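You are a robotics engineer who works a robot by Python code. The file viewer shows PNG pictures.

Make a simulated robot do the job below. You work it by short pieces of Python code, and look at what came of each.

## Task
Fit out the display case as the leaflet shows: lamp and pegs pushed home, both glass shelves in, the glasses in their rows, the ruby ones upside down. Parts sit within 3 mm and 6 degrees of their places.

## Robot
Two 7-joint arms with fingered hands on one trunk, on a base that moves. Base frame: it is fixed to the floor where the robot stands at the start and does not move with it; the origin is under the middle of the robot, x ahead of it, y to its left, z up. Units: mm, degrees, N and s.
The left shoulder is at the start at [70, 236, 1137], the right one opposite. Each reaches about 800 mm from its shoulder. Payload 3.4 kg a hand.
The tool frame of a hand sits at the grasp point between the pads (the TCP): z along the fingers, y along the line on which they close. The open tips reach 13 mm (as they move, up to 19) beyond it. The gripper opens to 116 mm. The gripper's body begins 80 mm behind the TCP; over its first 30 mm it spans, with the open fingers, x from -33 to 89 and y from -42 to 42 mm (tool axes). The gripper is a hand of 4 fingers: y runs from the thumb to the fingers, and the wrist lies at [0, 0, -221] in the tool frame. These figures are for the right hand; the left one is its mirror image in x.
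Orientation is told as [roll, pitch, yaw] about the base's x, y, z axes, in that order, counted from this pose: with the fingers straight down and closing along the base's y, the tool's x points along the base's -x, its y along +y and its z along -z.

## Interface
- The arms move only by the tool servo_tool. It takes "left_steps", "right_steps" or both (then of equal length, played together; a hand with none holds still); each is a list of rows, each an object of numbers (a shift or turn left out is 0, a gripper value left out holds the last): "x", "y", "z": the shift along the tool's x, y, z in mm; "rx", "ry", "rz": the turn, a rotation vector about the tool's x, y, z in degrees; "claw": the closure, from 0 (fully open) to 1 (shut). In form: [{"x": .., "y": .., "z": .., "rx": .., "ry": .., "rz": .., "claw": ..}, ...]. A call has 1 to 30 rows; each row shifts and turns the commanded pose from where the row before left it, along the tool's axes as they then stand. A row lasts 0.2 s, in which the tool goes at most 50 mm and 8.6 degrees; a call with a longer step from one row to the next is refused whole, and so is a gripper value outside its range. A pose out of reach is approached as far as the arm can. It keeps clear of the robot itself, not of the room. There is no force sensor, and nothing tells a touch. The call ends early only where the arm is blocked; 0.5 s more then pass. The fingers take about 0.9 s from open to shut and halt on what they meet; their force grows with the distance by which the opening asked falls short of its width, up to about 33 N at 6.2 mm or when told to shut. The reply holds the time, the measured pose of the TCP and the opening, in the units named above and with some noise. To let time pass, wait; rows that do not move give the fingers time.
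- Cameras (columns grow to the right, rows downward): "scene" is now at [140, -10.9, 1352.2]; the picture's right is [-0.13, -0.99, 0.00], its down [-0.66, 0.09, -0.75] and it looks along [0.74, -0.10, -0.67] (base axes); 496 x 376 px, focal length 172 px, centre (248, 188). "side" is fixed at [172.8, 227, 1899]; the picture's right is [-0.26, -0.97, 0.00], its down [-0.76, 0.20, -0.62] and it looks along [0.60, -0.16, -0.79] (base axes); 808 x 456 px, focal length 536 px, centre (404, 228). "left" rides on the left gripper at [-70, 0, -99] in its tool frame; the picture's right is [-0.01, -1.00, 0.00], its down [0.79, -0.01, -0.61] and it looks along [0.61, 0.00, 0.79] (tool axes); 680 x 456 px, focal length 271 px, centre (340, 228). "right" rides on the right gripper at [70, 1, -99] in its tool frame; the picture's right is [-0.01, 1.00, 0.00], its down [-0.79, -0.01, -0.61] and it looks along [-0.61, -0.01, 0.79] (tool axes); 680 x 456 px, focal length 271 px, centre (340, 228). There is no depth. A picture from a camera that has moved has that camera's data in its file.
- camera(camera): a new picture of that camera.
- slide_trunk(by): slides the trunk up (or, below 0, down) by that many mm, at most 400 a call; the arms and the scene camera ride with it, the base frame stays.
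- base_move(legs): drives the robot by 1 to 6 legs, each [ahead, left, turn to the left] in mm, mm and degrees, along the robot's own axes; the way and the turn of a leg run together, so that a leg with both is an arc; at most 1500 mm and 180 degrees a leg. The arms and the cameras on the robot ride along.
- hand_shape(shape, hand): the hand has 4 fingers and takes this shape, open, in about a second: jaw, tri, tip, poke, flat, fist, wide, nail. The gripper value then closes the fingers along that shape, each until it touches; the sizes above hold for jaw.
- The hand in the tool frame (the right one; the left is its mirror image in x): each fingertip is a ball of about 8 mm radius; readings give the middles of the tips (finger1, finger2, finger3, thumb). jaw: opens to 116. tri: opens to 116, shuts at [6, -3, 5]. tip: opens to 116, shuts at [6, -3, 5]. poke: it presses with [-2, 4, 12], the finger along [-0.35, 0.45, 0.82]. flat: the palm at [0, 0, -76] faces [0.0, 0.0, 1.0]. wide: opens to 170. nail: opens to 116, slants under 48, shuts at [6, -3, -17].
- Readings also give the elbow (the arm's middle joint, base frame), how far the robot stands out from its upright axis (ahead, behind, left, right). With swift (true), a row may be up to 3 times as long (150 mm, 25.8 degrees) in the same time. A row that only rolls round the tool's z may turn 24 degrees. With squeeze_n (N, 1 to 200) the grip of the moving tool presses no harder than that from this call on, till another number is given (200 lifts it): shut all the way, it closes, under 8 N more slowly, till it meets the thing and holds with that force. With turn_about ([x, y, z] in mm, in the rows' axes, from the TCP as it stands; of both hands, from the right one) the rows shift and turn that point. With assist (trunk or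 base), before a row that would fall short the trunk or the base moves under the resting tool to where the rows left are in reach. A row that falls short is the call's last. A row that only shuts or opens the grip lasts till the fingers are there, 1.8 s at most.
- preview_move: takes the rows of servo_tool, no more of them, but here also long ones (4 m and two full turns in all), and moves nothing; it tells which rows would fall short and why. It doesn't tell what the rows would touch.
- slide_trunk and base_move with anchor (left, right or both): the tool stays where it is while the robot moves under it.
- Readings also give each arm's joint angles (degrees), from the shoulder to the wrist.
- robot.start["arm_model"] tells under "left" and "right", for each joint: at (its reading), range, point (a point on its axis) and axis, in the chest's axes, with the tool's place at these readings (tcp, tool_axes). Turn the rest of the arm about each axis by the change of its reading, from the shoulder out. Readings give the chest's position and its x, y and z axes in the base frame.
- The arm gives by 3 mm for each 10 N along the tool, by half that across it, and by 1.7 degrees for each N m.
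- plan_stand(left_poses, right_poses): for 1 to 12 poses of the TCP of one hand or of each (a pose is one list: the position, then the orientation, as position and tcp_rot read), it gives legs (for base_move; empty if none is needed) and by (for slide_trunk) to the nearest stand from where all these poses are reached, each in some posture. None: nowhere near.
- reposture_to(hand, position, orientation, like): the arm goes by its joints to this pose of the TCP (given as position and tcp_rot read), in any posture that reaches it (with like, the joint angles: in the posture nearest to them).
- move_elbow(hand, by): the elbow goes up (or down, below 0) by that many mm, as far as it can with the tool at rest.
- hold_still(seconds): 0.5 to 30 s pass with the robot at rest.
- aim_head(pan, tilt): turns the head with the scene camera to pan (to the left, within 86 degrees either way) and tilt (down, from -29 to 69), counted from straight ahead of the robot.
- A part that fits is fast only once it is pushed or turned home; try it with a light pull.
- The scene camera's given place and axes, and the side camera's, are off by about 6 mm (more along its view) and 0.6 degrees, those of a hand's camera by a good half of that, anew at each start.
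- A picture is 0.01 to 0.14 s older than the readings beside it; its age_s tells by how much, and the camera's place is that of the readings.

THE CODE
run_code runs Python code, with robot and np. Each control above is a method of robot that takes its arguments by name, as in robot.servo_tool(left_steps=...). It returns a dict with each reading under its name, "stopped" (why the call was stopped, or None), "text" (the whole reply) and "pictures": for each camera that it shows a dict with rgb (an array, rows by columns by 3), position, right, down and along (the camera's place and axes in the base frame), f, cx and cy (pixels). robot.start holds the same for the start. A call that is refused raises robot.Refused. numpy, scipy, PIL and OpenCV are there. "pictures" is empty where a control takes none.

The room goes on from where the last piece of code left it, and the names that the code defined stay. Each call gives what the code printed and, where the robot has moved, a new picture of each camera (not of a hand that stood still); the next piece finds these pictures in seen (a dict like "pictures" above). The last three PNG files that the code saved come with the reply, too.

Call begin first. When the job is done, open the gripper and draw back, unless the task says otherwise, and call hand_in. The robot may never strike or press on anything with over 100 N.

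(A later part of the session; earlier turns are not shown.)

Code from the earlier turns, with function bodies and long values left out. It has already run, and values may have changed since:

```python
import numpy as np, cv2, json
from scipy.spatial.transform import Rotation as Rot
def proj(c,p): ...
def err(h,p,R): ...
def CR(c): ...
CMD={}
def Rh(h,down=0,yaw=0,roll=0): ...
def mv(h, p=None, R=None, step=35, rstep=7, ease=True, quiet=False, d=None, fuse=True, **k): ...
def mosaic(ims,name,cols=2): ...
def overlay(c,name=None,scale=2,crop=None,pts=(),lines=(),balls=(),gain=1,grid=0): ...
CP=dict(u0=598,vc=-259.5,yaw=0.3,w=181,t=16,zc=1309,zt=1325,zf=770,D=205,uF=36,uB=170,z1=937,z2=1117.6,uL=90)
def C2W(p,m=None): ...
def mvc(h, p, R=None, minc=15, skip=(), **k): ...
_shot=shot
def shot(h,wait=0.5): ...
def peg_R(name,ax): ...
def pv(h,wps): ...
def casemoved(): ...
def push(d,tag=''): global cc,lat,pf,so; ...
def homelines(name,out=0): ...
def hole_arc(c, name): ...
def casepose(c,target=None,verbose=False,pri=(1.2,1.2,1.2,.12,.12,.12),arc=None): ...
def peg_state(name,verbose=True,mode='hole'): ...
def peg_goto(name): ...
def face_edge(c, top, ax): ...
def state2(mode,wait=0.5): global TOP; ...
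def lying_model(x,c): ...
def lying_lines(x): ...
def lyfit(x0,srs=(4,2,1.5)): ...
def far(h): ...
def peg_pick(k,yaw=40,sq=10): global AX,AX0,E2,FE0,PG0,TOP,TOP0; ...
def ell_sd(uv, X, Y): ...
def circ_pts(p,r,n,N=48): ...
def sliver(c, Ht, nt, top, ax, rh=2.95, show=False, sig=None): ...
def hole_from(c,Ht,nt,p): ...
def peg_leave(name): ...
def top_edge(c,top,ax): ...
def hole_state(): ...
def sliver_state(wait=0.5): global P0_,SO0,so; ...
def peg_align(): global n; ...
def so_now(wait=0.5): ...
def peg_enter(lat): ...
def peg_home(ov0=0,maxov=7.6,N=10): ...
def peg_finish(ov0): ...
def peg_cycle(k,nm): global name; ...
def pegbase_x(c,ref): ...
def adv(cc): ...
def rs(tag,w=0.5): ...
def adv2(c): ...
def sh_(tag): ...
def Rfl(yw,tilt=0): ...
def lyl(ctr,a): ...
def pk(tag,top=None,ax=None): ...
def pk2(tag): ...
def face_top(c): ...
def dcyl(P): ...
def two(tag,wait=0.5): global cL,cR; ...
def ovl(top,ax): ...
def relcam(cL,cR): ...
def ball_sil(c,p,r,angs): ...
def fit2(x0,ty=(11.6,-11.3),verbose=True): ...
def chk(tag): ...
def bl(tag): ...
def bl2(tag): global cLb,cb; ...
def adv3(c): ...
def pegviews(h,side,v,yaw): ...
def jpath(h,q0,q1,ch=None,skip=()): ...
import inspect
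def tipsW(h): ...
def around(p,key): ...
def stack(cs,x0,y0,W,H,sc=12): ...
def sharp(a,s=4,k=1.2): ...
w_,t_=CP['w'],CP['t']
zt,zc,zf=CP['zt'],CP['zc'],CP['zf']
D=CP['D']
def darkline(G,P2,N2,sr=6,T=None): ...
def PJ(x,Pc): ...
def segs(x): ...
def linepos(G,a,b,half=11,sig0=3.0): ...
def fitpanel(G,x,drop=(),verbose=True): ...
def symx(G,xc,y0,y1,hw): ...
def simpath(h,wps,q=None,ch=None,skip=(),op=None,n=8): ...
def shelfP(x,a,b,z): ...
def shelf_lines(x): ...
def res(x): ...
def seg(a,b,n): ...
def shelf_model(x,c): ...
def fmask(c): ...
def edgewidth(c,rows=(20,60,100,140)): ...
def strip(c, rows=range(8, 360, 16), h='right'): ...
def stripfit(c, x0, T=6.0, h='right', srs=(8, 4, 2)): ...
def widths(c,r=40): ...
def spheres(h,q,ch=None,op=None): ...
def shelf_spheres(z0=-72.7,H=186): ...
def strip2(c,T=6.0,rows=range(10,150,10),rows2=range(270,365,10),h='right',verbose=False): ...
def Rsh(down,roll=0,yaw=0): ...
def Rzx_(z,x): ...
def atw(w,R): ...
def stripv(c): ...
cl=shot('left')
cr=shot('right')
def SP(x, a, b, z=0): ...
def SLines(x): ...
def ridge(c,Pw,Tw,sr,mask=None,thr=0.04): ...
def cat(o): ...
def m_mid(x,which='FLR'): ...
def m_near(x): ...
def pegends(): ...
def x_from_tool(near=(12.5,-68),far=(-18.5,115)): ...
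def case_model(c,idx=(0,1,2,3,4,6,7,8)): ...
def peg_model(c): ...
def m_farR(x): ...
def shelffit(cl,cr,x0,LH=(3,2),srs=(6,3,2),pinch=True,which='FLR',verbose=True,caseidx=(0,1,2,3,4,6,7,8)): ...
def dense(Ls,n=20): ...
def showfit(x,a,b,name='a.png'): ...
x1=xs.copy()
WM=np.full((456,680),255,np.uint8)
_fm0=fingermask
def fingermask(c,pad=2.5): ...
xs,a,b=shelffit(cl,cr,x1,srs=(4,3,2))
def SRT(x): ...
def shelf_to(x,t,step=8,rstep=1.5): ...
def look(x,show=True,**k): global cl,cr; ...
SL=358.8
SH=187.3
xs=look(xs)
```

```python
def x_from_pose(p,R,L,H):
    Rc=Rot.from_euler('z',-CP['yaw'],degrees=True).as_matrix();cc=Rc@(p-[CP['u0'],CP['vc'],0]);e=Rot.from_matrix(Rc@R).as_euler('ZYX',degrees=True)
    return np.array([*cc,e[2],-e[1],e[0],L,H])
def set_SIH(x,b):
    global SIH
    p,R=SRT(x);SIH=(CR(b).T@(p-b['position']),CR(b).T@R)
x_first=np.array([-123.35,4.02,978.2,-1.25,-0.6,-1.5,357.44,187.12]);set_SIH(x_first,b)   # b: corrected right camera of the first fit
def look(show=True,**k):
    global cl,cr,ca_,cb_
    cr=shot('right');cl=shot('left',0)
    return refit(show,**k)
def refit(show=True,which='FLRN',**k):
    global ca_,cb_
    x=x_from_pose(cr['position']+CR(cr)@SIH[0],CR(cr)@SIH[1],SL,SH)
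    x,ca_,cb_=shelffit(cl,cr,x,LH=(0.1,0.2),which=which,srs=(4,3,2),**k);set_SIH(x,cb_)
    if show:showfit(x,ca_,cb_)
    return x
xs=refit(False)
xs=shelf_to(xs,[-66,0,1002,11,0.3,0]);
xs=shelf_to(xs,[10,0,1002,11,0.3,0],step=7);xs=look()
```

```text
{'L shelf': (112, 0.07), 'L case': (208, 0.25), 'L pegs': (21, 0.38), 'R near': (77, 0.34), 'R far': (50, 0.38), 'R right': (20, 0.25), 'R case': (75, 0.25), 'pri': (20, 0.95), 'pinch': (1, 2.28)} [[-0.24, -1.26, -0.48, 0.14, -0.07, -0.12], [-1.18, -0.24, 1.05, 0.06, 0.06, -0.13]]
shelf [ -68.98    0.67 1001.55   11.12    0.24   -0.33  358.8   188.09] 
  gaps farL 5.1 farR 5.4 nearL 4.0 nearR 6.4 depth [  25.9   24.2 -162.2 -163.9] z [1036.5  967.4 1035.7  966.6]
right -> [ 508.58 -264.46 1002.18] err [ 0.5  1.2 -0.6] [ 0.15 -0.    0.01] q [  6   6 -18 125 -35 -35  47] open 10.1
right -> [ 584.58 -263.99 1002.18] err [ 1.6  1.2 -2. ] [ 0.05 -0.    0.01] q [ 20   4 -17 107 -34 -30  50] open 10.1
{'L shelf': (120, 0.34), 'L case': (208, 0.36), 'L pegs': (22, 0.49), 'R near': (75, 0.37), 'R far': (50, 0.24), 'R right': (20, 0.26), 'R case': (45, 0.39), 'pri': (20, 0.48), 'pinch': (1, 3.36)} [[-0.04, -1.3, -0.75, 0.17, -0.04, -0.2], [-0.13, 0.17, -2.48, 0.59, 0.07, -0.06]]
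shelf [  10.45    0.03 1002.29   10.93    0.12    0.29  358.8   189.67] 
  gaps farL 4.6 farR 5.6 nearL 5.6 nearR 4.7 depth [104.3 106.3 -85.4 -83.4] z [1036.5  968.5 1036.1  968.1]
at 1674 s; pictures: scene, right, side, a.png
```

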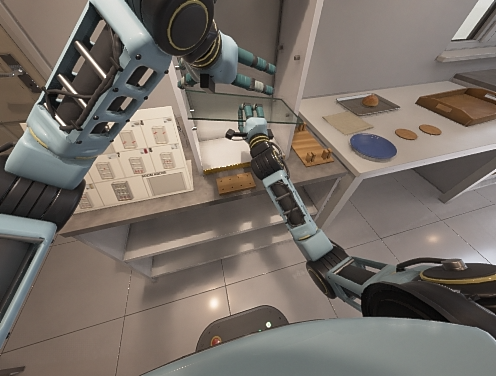

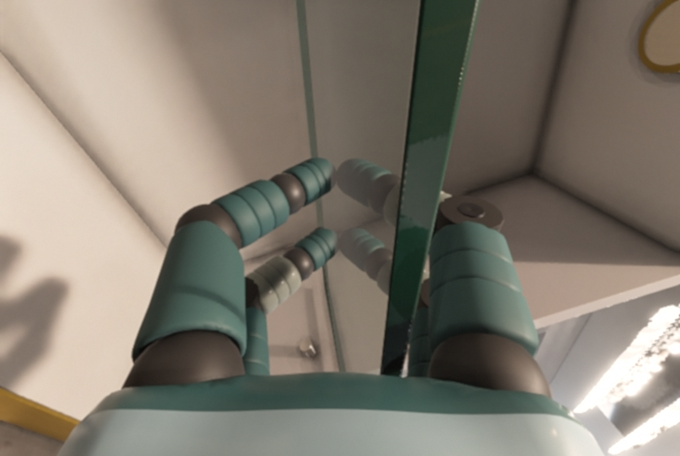

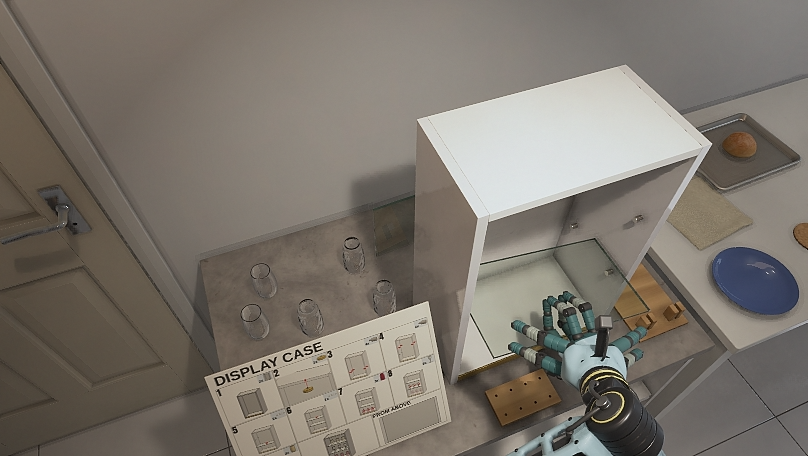

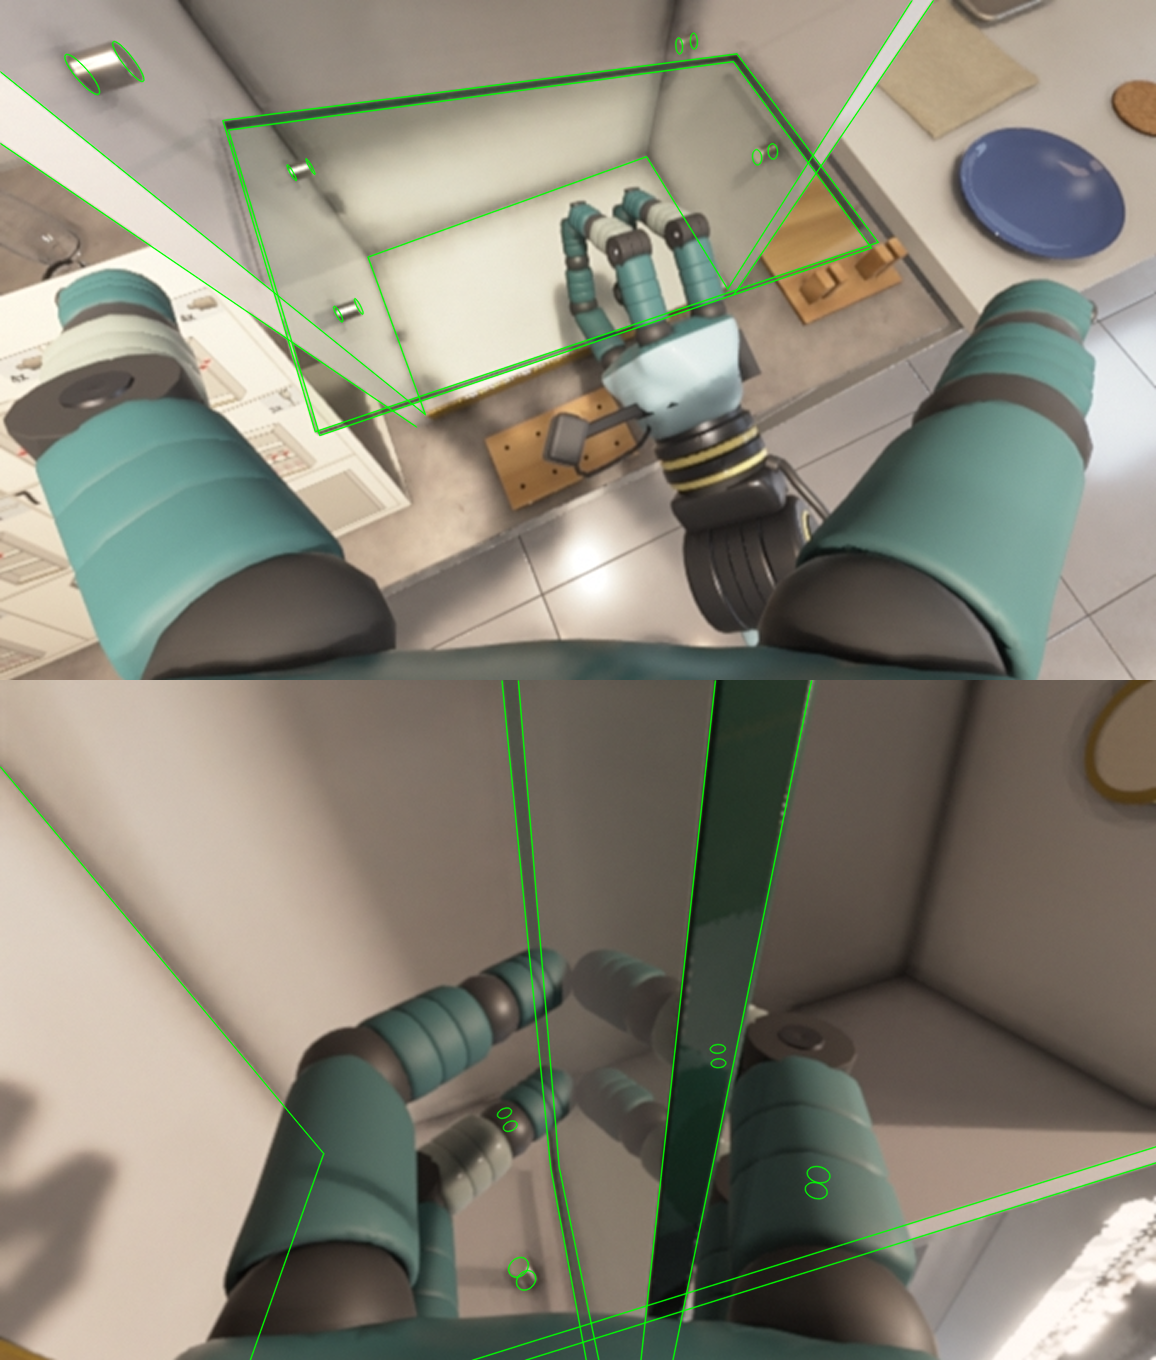

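```python
SH=188.5
xs=shelf_to(xs,[11,0,1002,11,0.2,0]);
xs=shelf_to(xs,[60,0,1002,11,0.2,0],step=7);xs=look(False)
xs=shelf_to(xs,[98,0,1000,11,0.2,0],step=7);xs=look()
```

```text
right -> [ 585.11 -263.89 1001.85] err [ 1.   1.2 -1.7] [-0.02  0.07  0.3 ] q [ 20   4 -17 107 -34 -30  50] open 10.1
right -> [ 634.1  -263.59 1001.85] err [ 1.2  2.  -0.7] [-0.02  0.07  0.3 ] q [ 28   1 -15  94 -36 -25  51] open 10.1
{'L shelf': (134, 0.26), 'L case': (208, 0.34), 'L pegs': (19, 0.48), 'R near': (77, 0.31), 'R far': (50, 0.09), 'R right': (20, 0.27), 'R case': (26, 0.25), 'pri': (20, 1.02), 'pinch': (1, 3.14)} [[-0.17, -1.38, -0.64, 0.15, -0.05, -0.18], [-1.2, 0.01, -2.49, 0.54, 0.11, -0.11]]
shelf [  60.09   -0.17 1002.39   10.91    0.05    0.23  358.8   189.78] 
  gaps farL 4.9 farR 5.3 nearL 5.7 nearR 4.6 depth [154.2 155.7 -35.5 -34.1] z [1036.4  968.5 1036.2  968.4]
right -> [ 672.   -263.08  999.4 ] err [1.6 2.6 0.8] [0.39 0.04 0.09] q [ 34  -3 -11  82 -41 -19  53] open 10.3
{'L shelf': (69, 0.2), 'L case': (215, 0.37), 'L pegs': (20, 0.27), 'R near': (70, 0.28), 'R far': (50, 0.18), 'R right': (20, 1.75), 'R case': (14, 0.16), 'pri': (20, 0.46), 'pinch': (1, 0.73)} [[-0.34, -1.01, -0.44, 0.2, -0.05, -0.1], [-0.53, 0.11, -1.96, 0.27, -0.01, -0.13]]
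shelf [  97.32    0.49 1000.72   11.09    0.31   -0.65  358.8   188.5 ] 
  gaps farL 5.8 farR 4.7 nearL 3.7 nearR 6.8 depth [193.4 189.8   4.9   1.3] z [1035.7  966.7 1034.7  965.7]
at 1680 s; pictures: scene, right, side, a.png
```

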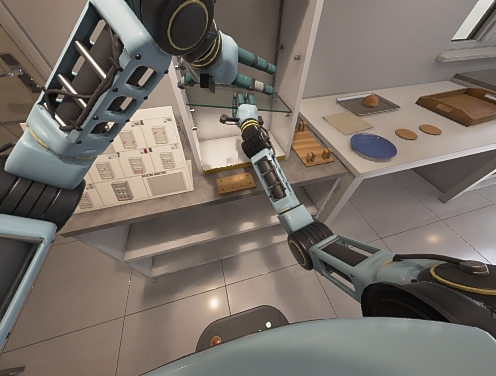

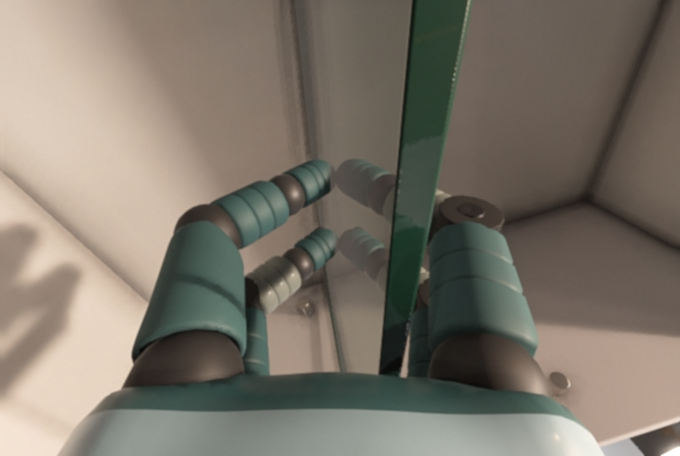

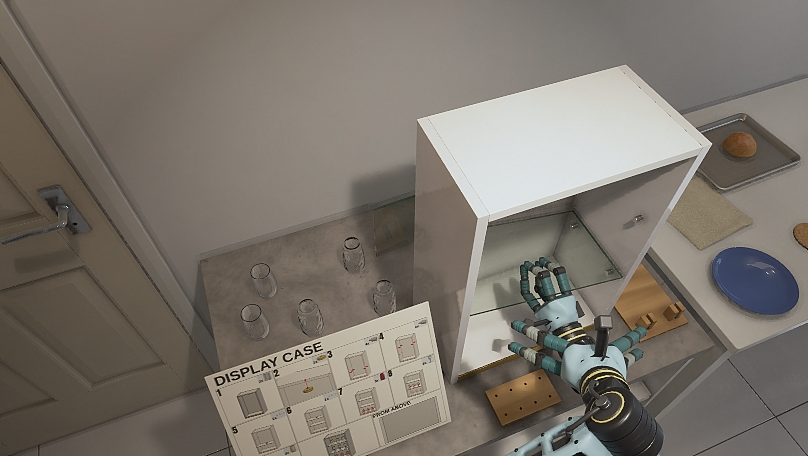

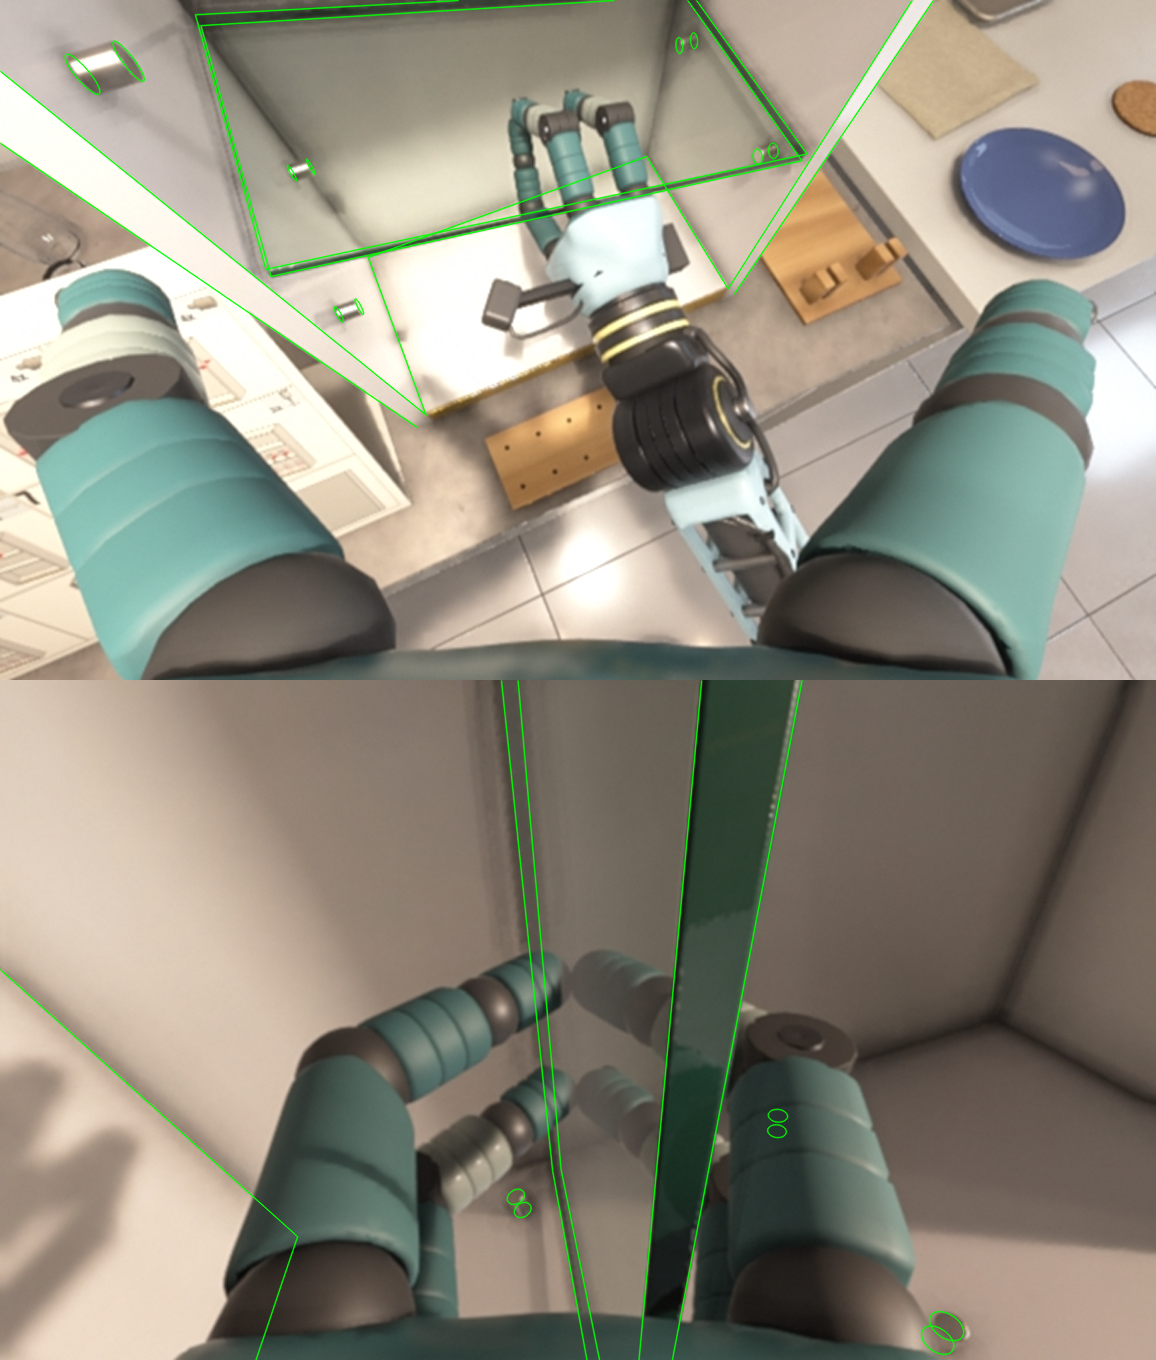

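```python
mvc('left',[490,-215,1150],Rh('left',20,-20),step=20)
xs=look();stripv(cr)
```

```text
left -> [ 490. -215. 1150.] err [ 3.1  0.7 -0.3] [ 0.1  -0.04 -0.22] q [ 88   1 -58  93  27 -86 144] open 169.7
   clear [(76, 'tip', 'caseL'), (101, 'tip', 'pegLF2'), (149, 'tip', 'caseT')] elbow [ 273.  117. 1065.]
{'L shelf': (147, 0.37), 'L case': (209, 0.32), 'L pegs': (30, 1.09), 'R near': (66, 0.57), 'R far': (50, 0.23), 'R right': (19, 2.15), 'R case': (13, 0.12), 'pri': (20, 0.28), 'pinch': (1, 0.26)} [[0.01, -0.46, 0.03, 0.08, -0.04, 0.02], [-0.11, 2.11, -0.28, 0.03, 0.23, -0.3]]
shelf [  96.82    2.08 1001.62   10.88    0.4    -0.71  358.8   188.55] 
  gaps farL 4.2 farR 6.0 nearL 1.9 nearR 8.4 depth [193.  189.1   4.5   0.6] z [1036.1  968.4 1034.8  967.1]
1681.9 y@60 12.77 yaw -1.51 z@60 -64.68 slope 3.2 res 0.42
at 1682 s; pictures: scene, left, side, a.png
```

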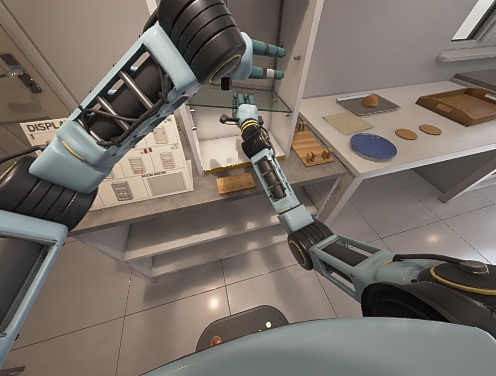

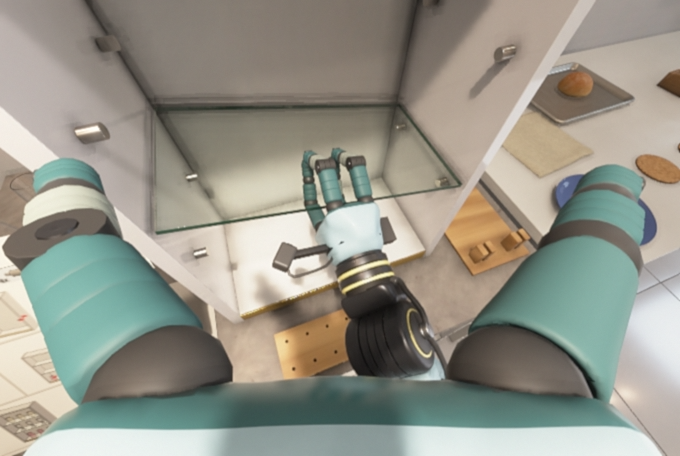

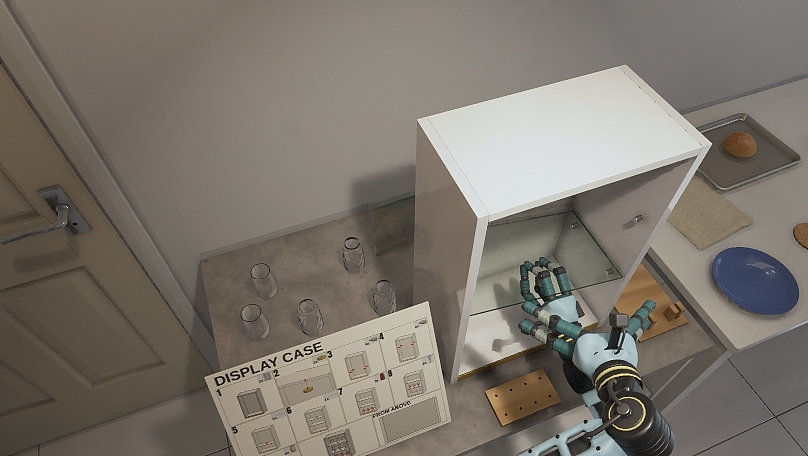

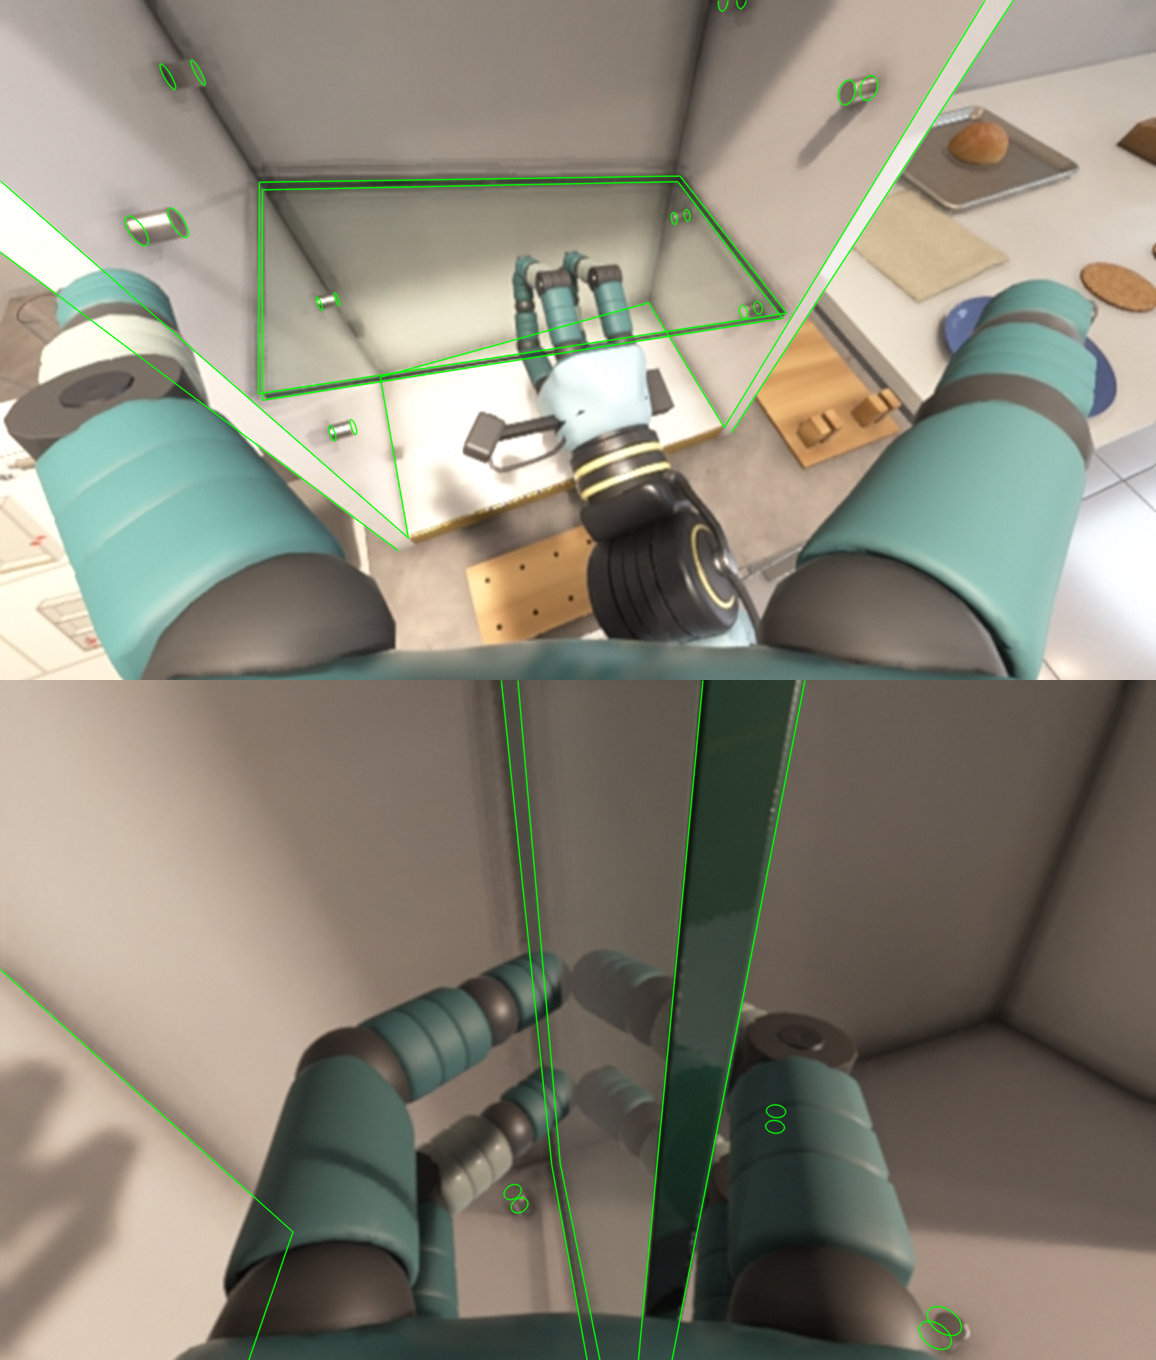

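```python
ln=dense([[C2W((D,s*w_,zf)),C2W((D,s*w_,zc))] for s in(1,-1)])
mosaic([overlay(ca_,None,5,crop=(90,40,220,150),gain=2),overlay(ca_,None,5,crop=(90,40,220,150),gain=2,lines=ln+dense(SLines(xs))),overlay(ca_,None,5,crop=(340,40,470,150),gain=2),overlay(ca_,None,5,crop=(340,40,470,150),gain=2,lines=ln+dense(SLines(xs)))],'a.png')
overlay(cb_,'b.png',1.8,lines=ln+dense([[C2W((D,w_,zc)),C2W((D,-w_,zc)),C2W((0,-w_,zc))]]),gain=2)
```

```text
at 1682 s; pictures: a.png, b.png
```

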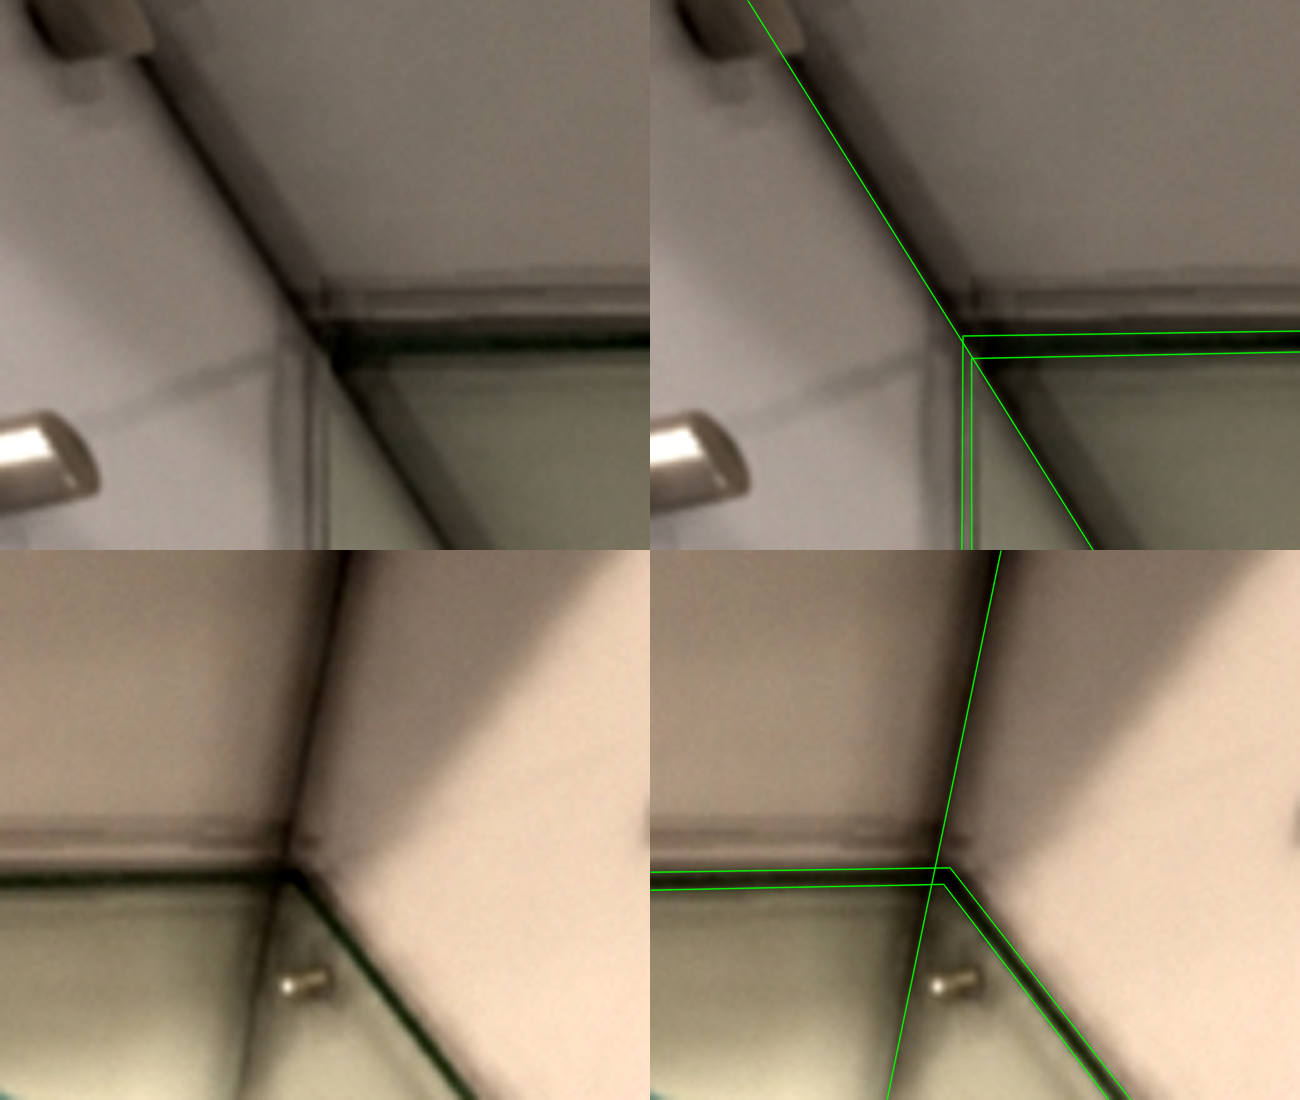

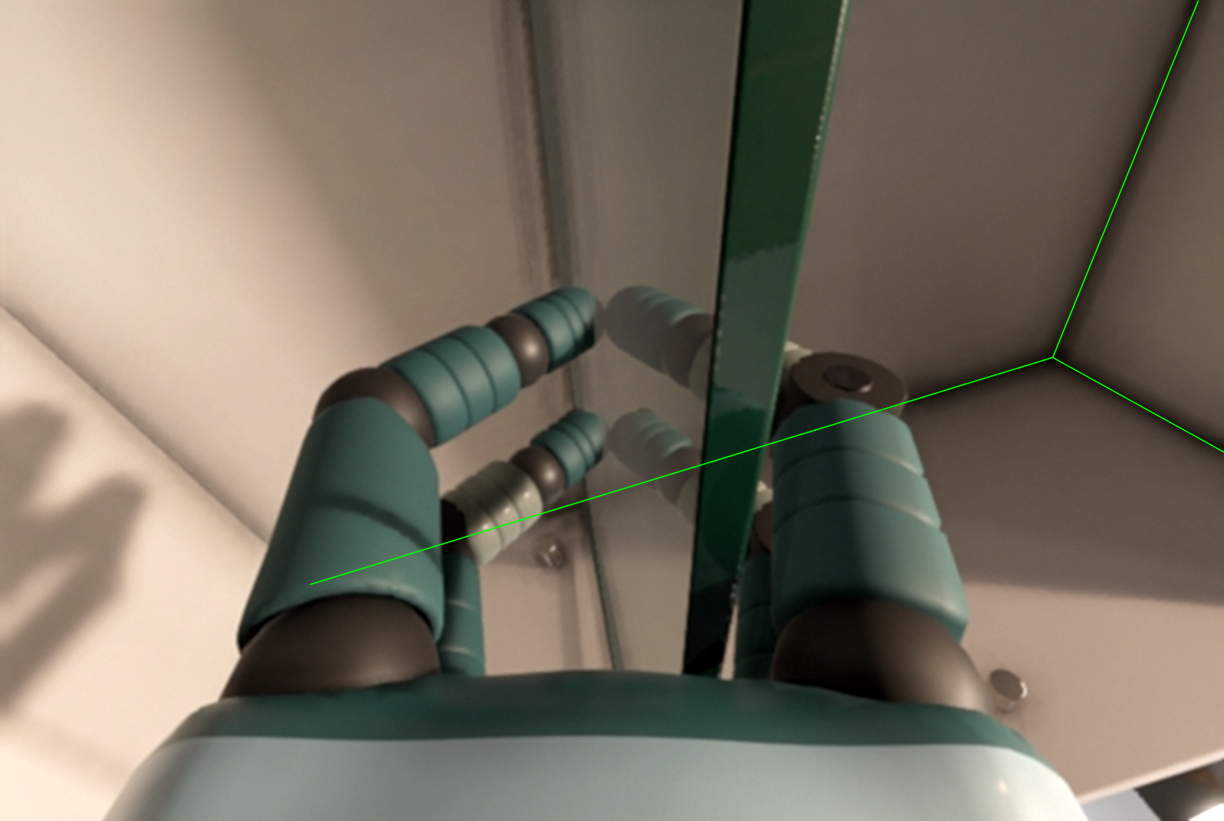

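```python
print(casemoved())
xs[1]=1.4
xs=shelf_to(xs,[97,0,1000,10.5,0.2,0],step=2,rstep=0.5)
xs=shelf_to(xs,[97,0,978,5,0.2,0],step=3,rstep=0.7);xs=look();stripv(cr)
mosaic([overlay(ca_,None,4,crop=(120,100,280,290),gain=2),overlay(ca_,None,4,crop=(120,100,280,290),gain=2,lines=dense(SLines(xs)))],'b.png')
```

```text
[[0.0, 0.0], [0.0, 0.0], [0.0, 0.0], [0.0, 0.0]]
right -> [ 672.25 -264.78  997.89] err [ 2.6  2.3 -0.2] [0.36 0.03 0.33] q [ 34  -1 -12  82 -38 -19  53] open 10.2
right -> [ 672.25 -264.95  976.39] err [ 0.5  2.1 -0.3] [ 0.06 -0.06  0.06] q [ 33  -1 -12  80 -43 -15  52] open 9.8
{'L shelf': (135, 0.4), 'L case': (212, 0.27), 'L pegs': (31, 0.58), 'R near': (71, 0.27), 'R far': (50, 0.27), 'R right': (20, 0.46), 'R case': (16, 0.44), 'pri': (20, 0.3), 'pinch': (1, 2.0)} [[-0.06, -0.4, 0.21, 0.05, -0.04, 0.03], [1.07, -0.05, -5.03, 0.54, 0.25, -0.07]]
shelf [ 95.97   1.62 978.32   5.17   0.37   0.14 358.8  188.52] 
  gaps farL 0.8 farR 4.4 nearL 1.2 nearR 4.0 depth [189.7 190.8   1.2   2.3] z [995.1 962.8 993.9 961.5]
1686.3 y@60 12.98 yaw -1.37 z@60 -63.55 slope 3.3 res 0.20
at 1686 s; pictures: scene, right, side, a.png, b.png
```

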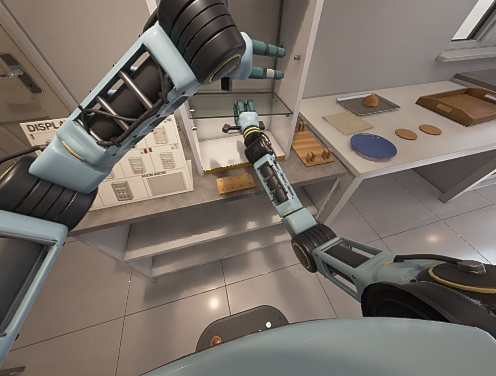

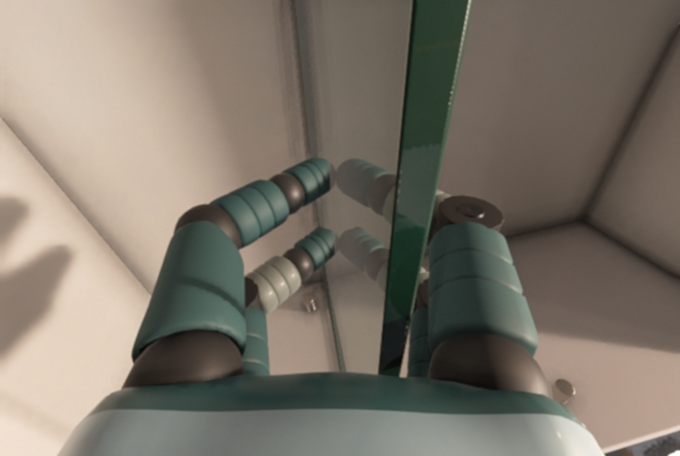

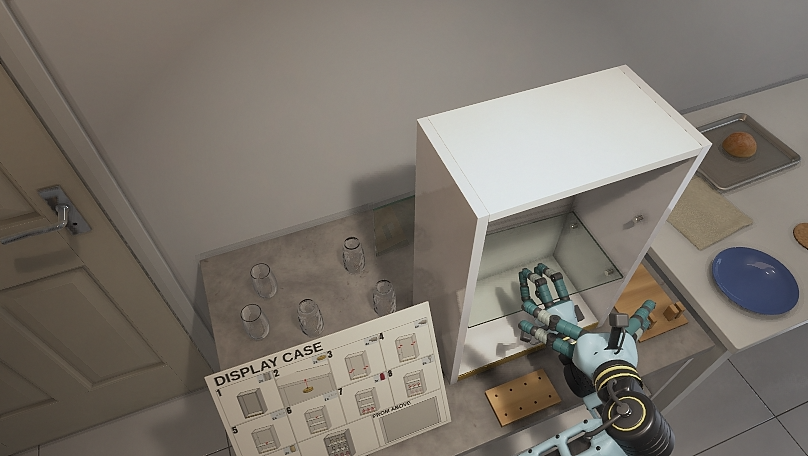

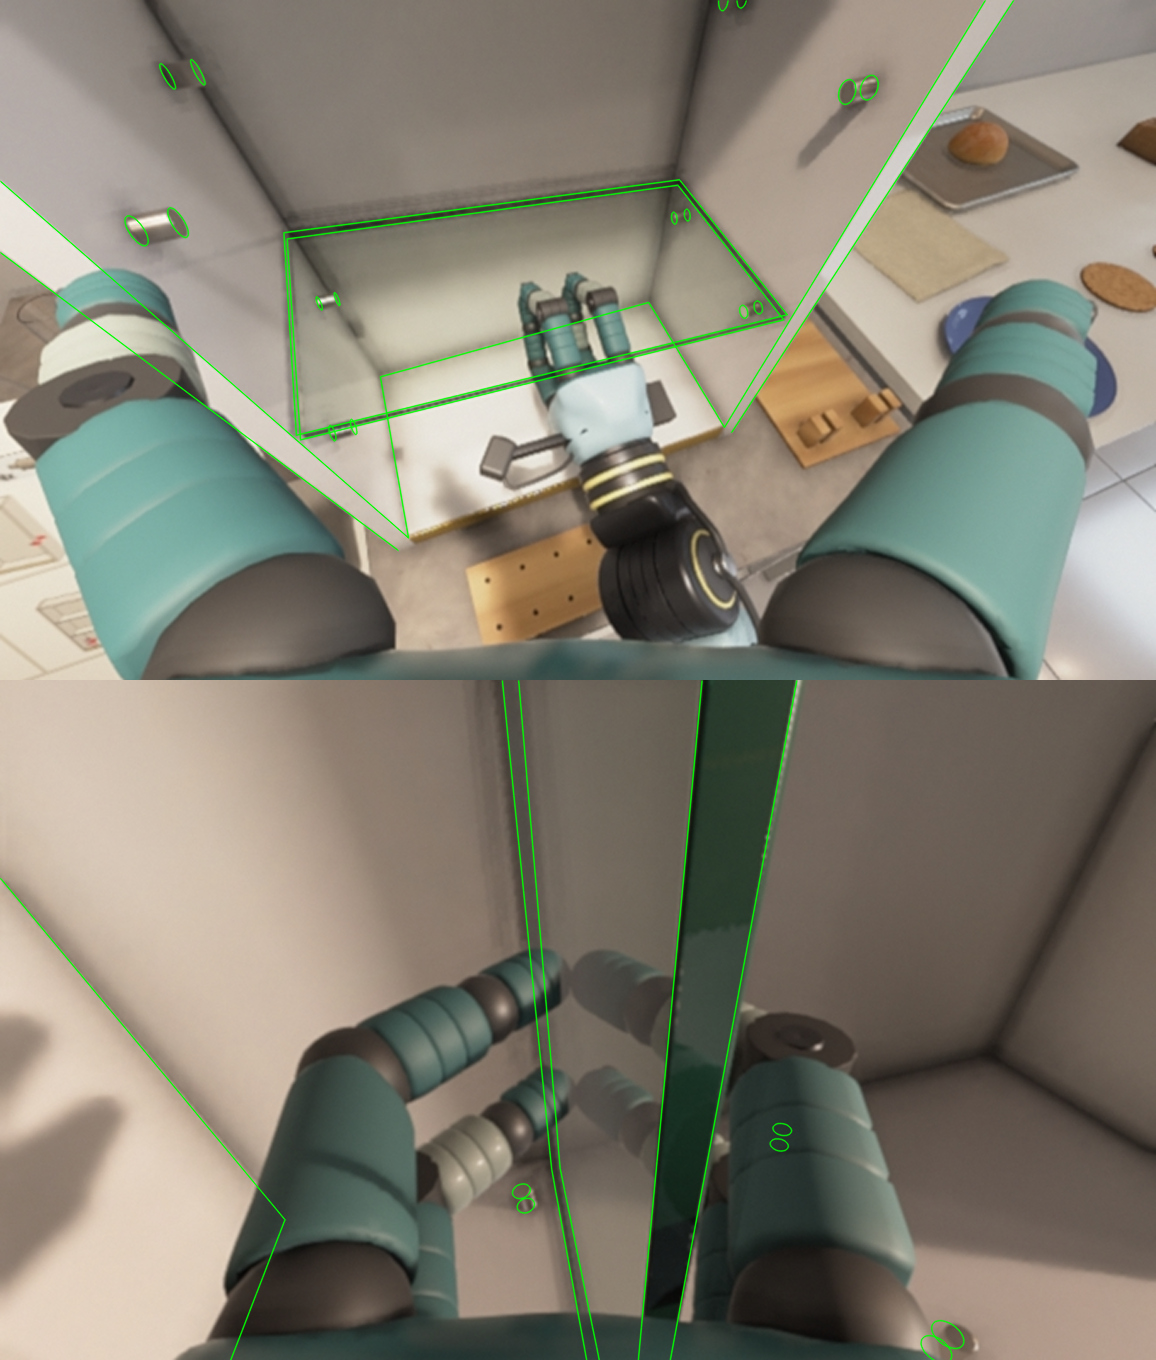

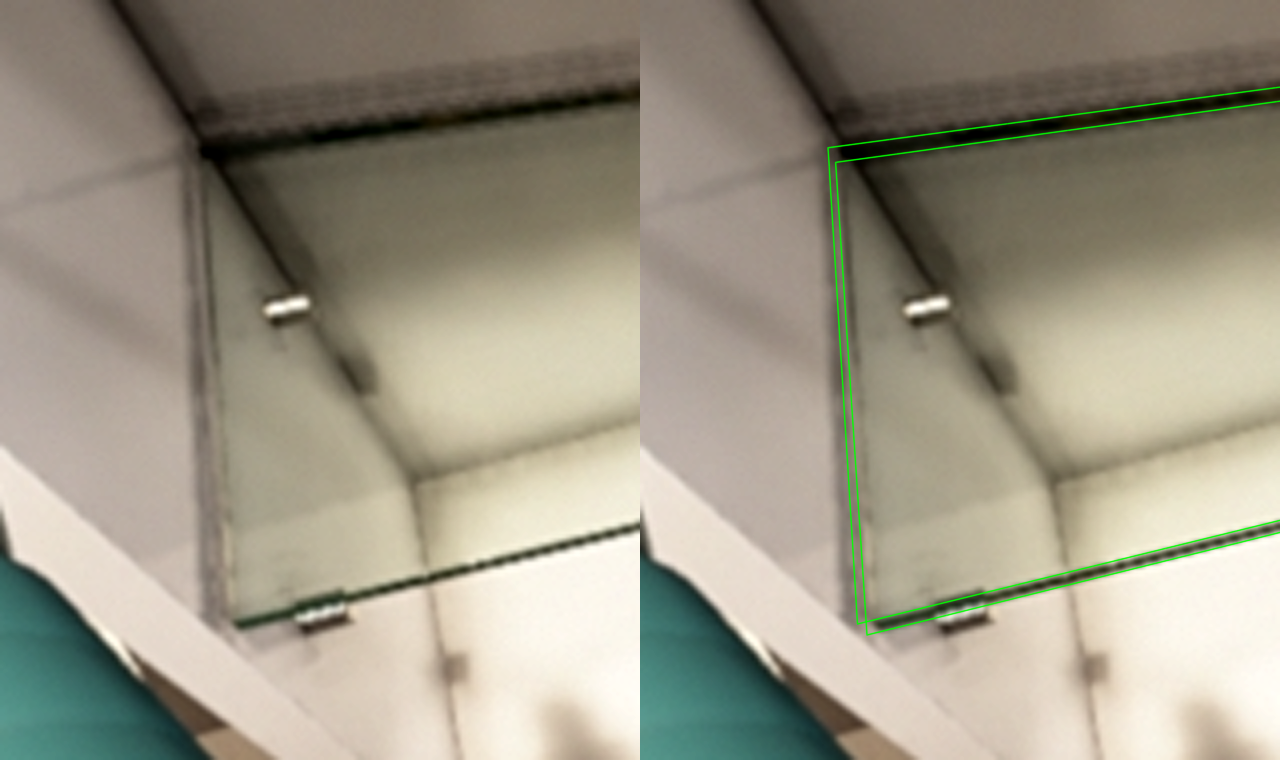

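```python
SL=357.4;xs[6]=SL;xs[1]=0.4
xs=shelf_to(xs,[97,0,960,0,0.2,0],step=3,rstep=0.7)
xs=shelf_to(xs,[106.5,0,957,0,0.2,0],step=3,rstep=0.7);xs=look(which='FRN');stripv(cr)
def corners_zoom(x,c,name='b.png',r=24,sc=7):
    ims=[]
    for ln in((),dense(SLines(x))):
        for a_,b_ in[(1,1),(1,-1),(-1,1),(-1,-1)]:
            u,v=proj(c,SP(x,a_,b_));ims.append(overlay(c,None,sc,crop=(int(u)-r,int(v)-r,int(u)+r,int(v)+r),gain=2,lines=ln))
    mosaic(ims,name,cols=4)
corners_zoom(xs,ca_)
```

```text
right -> [ 673.26 -265.42  958.66] err [0.3 1.6 0. ] [0.21 0.13 0.26] q [ 32   1 -13  79 -46 -14  52] open 10.8
right -> [ 682.76 -265.36  955.66] err [ 1.3  1.6 -0.6] [0.22 0.03 0.26] q [ 34  -2 -10  75 -48 -11  52] open 10.8
{'L shelf': (117, 0.39), 'L case': (210, 0.25), 'L pegs': (31, 0.82), 'R near': (80, 0.24), 'R far': (42, 0.26), 'R right': (19, 0.21), 'R case': (17, 0.23), 'pri': (20, 0.2), 'pinch': (1, 1.85)} [[-0.62, -0.7, -0.05, 0.06, -0.07, -0.02], [-0.39, 0.05, -2.09, 0.7, -0.01, 0.29]]
shelf [109.31  -2.25 954.84   0.38  -0.06   0.75 357.4  190.03] 
  gaps farL 3.6 farR 1.6 nearL 6.1 nearR -0.9 depth [202.  206.7  12.   16.6] z [955.9 953.5 956.1 953.8]
1691.1 y@60 13.09 yaw -1.41 z@60 -63.91 slope 2.5 res 0.17
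at 1691 s; pictures: scene, right, side, a.png, b.png
```

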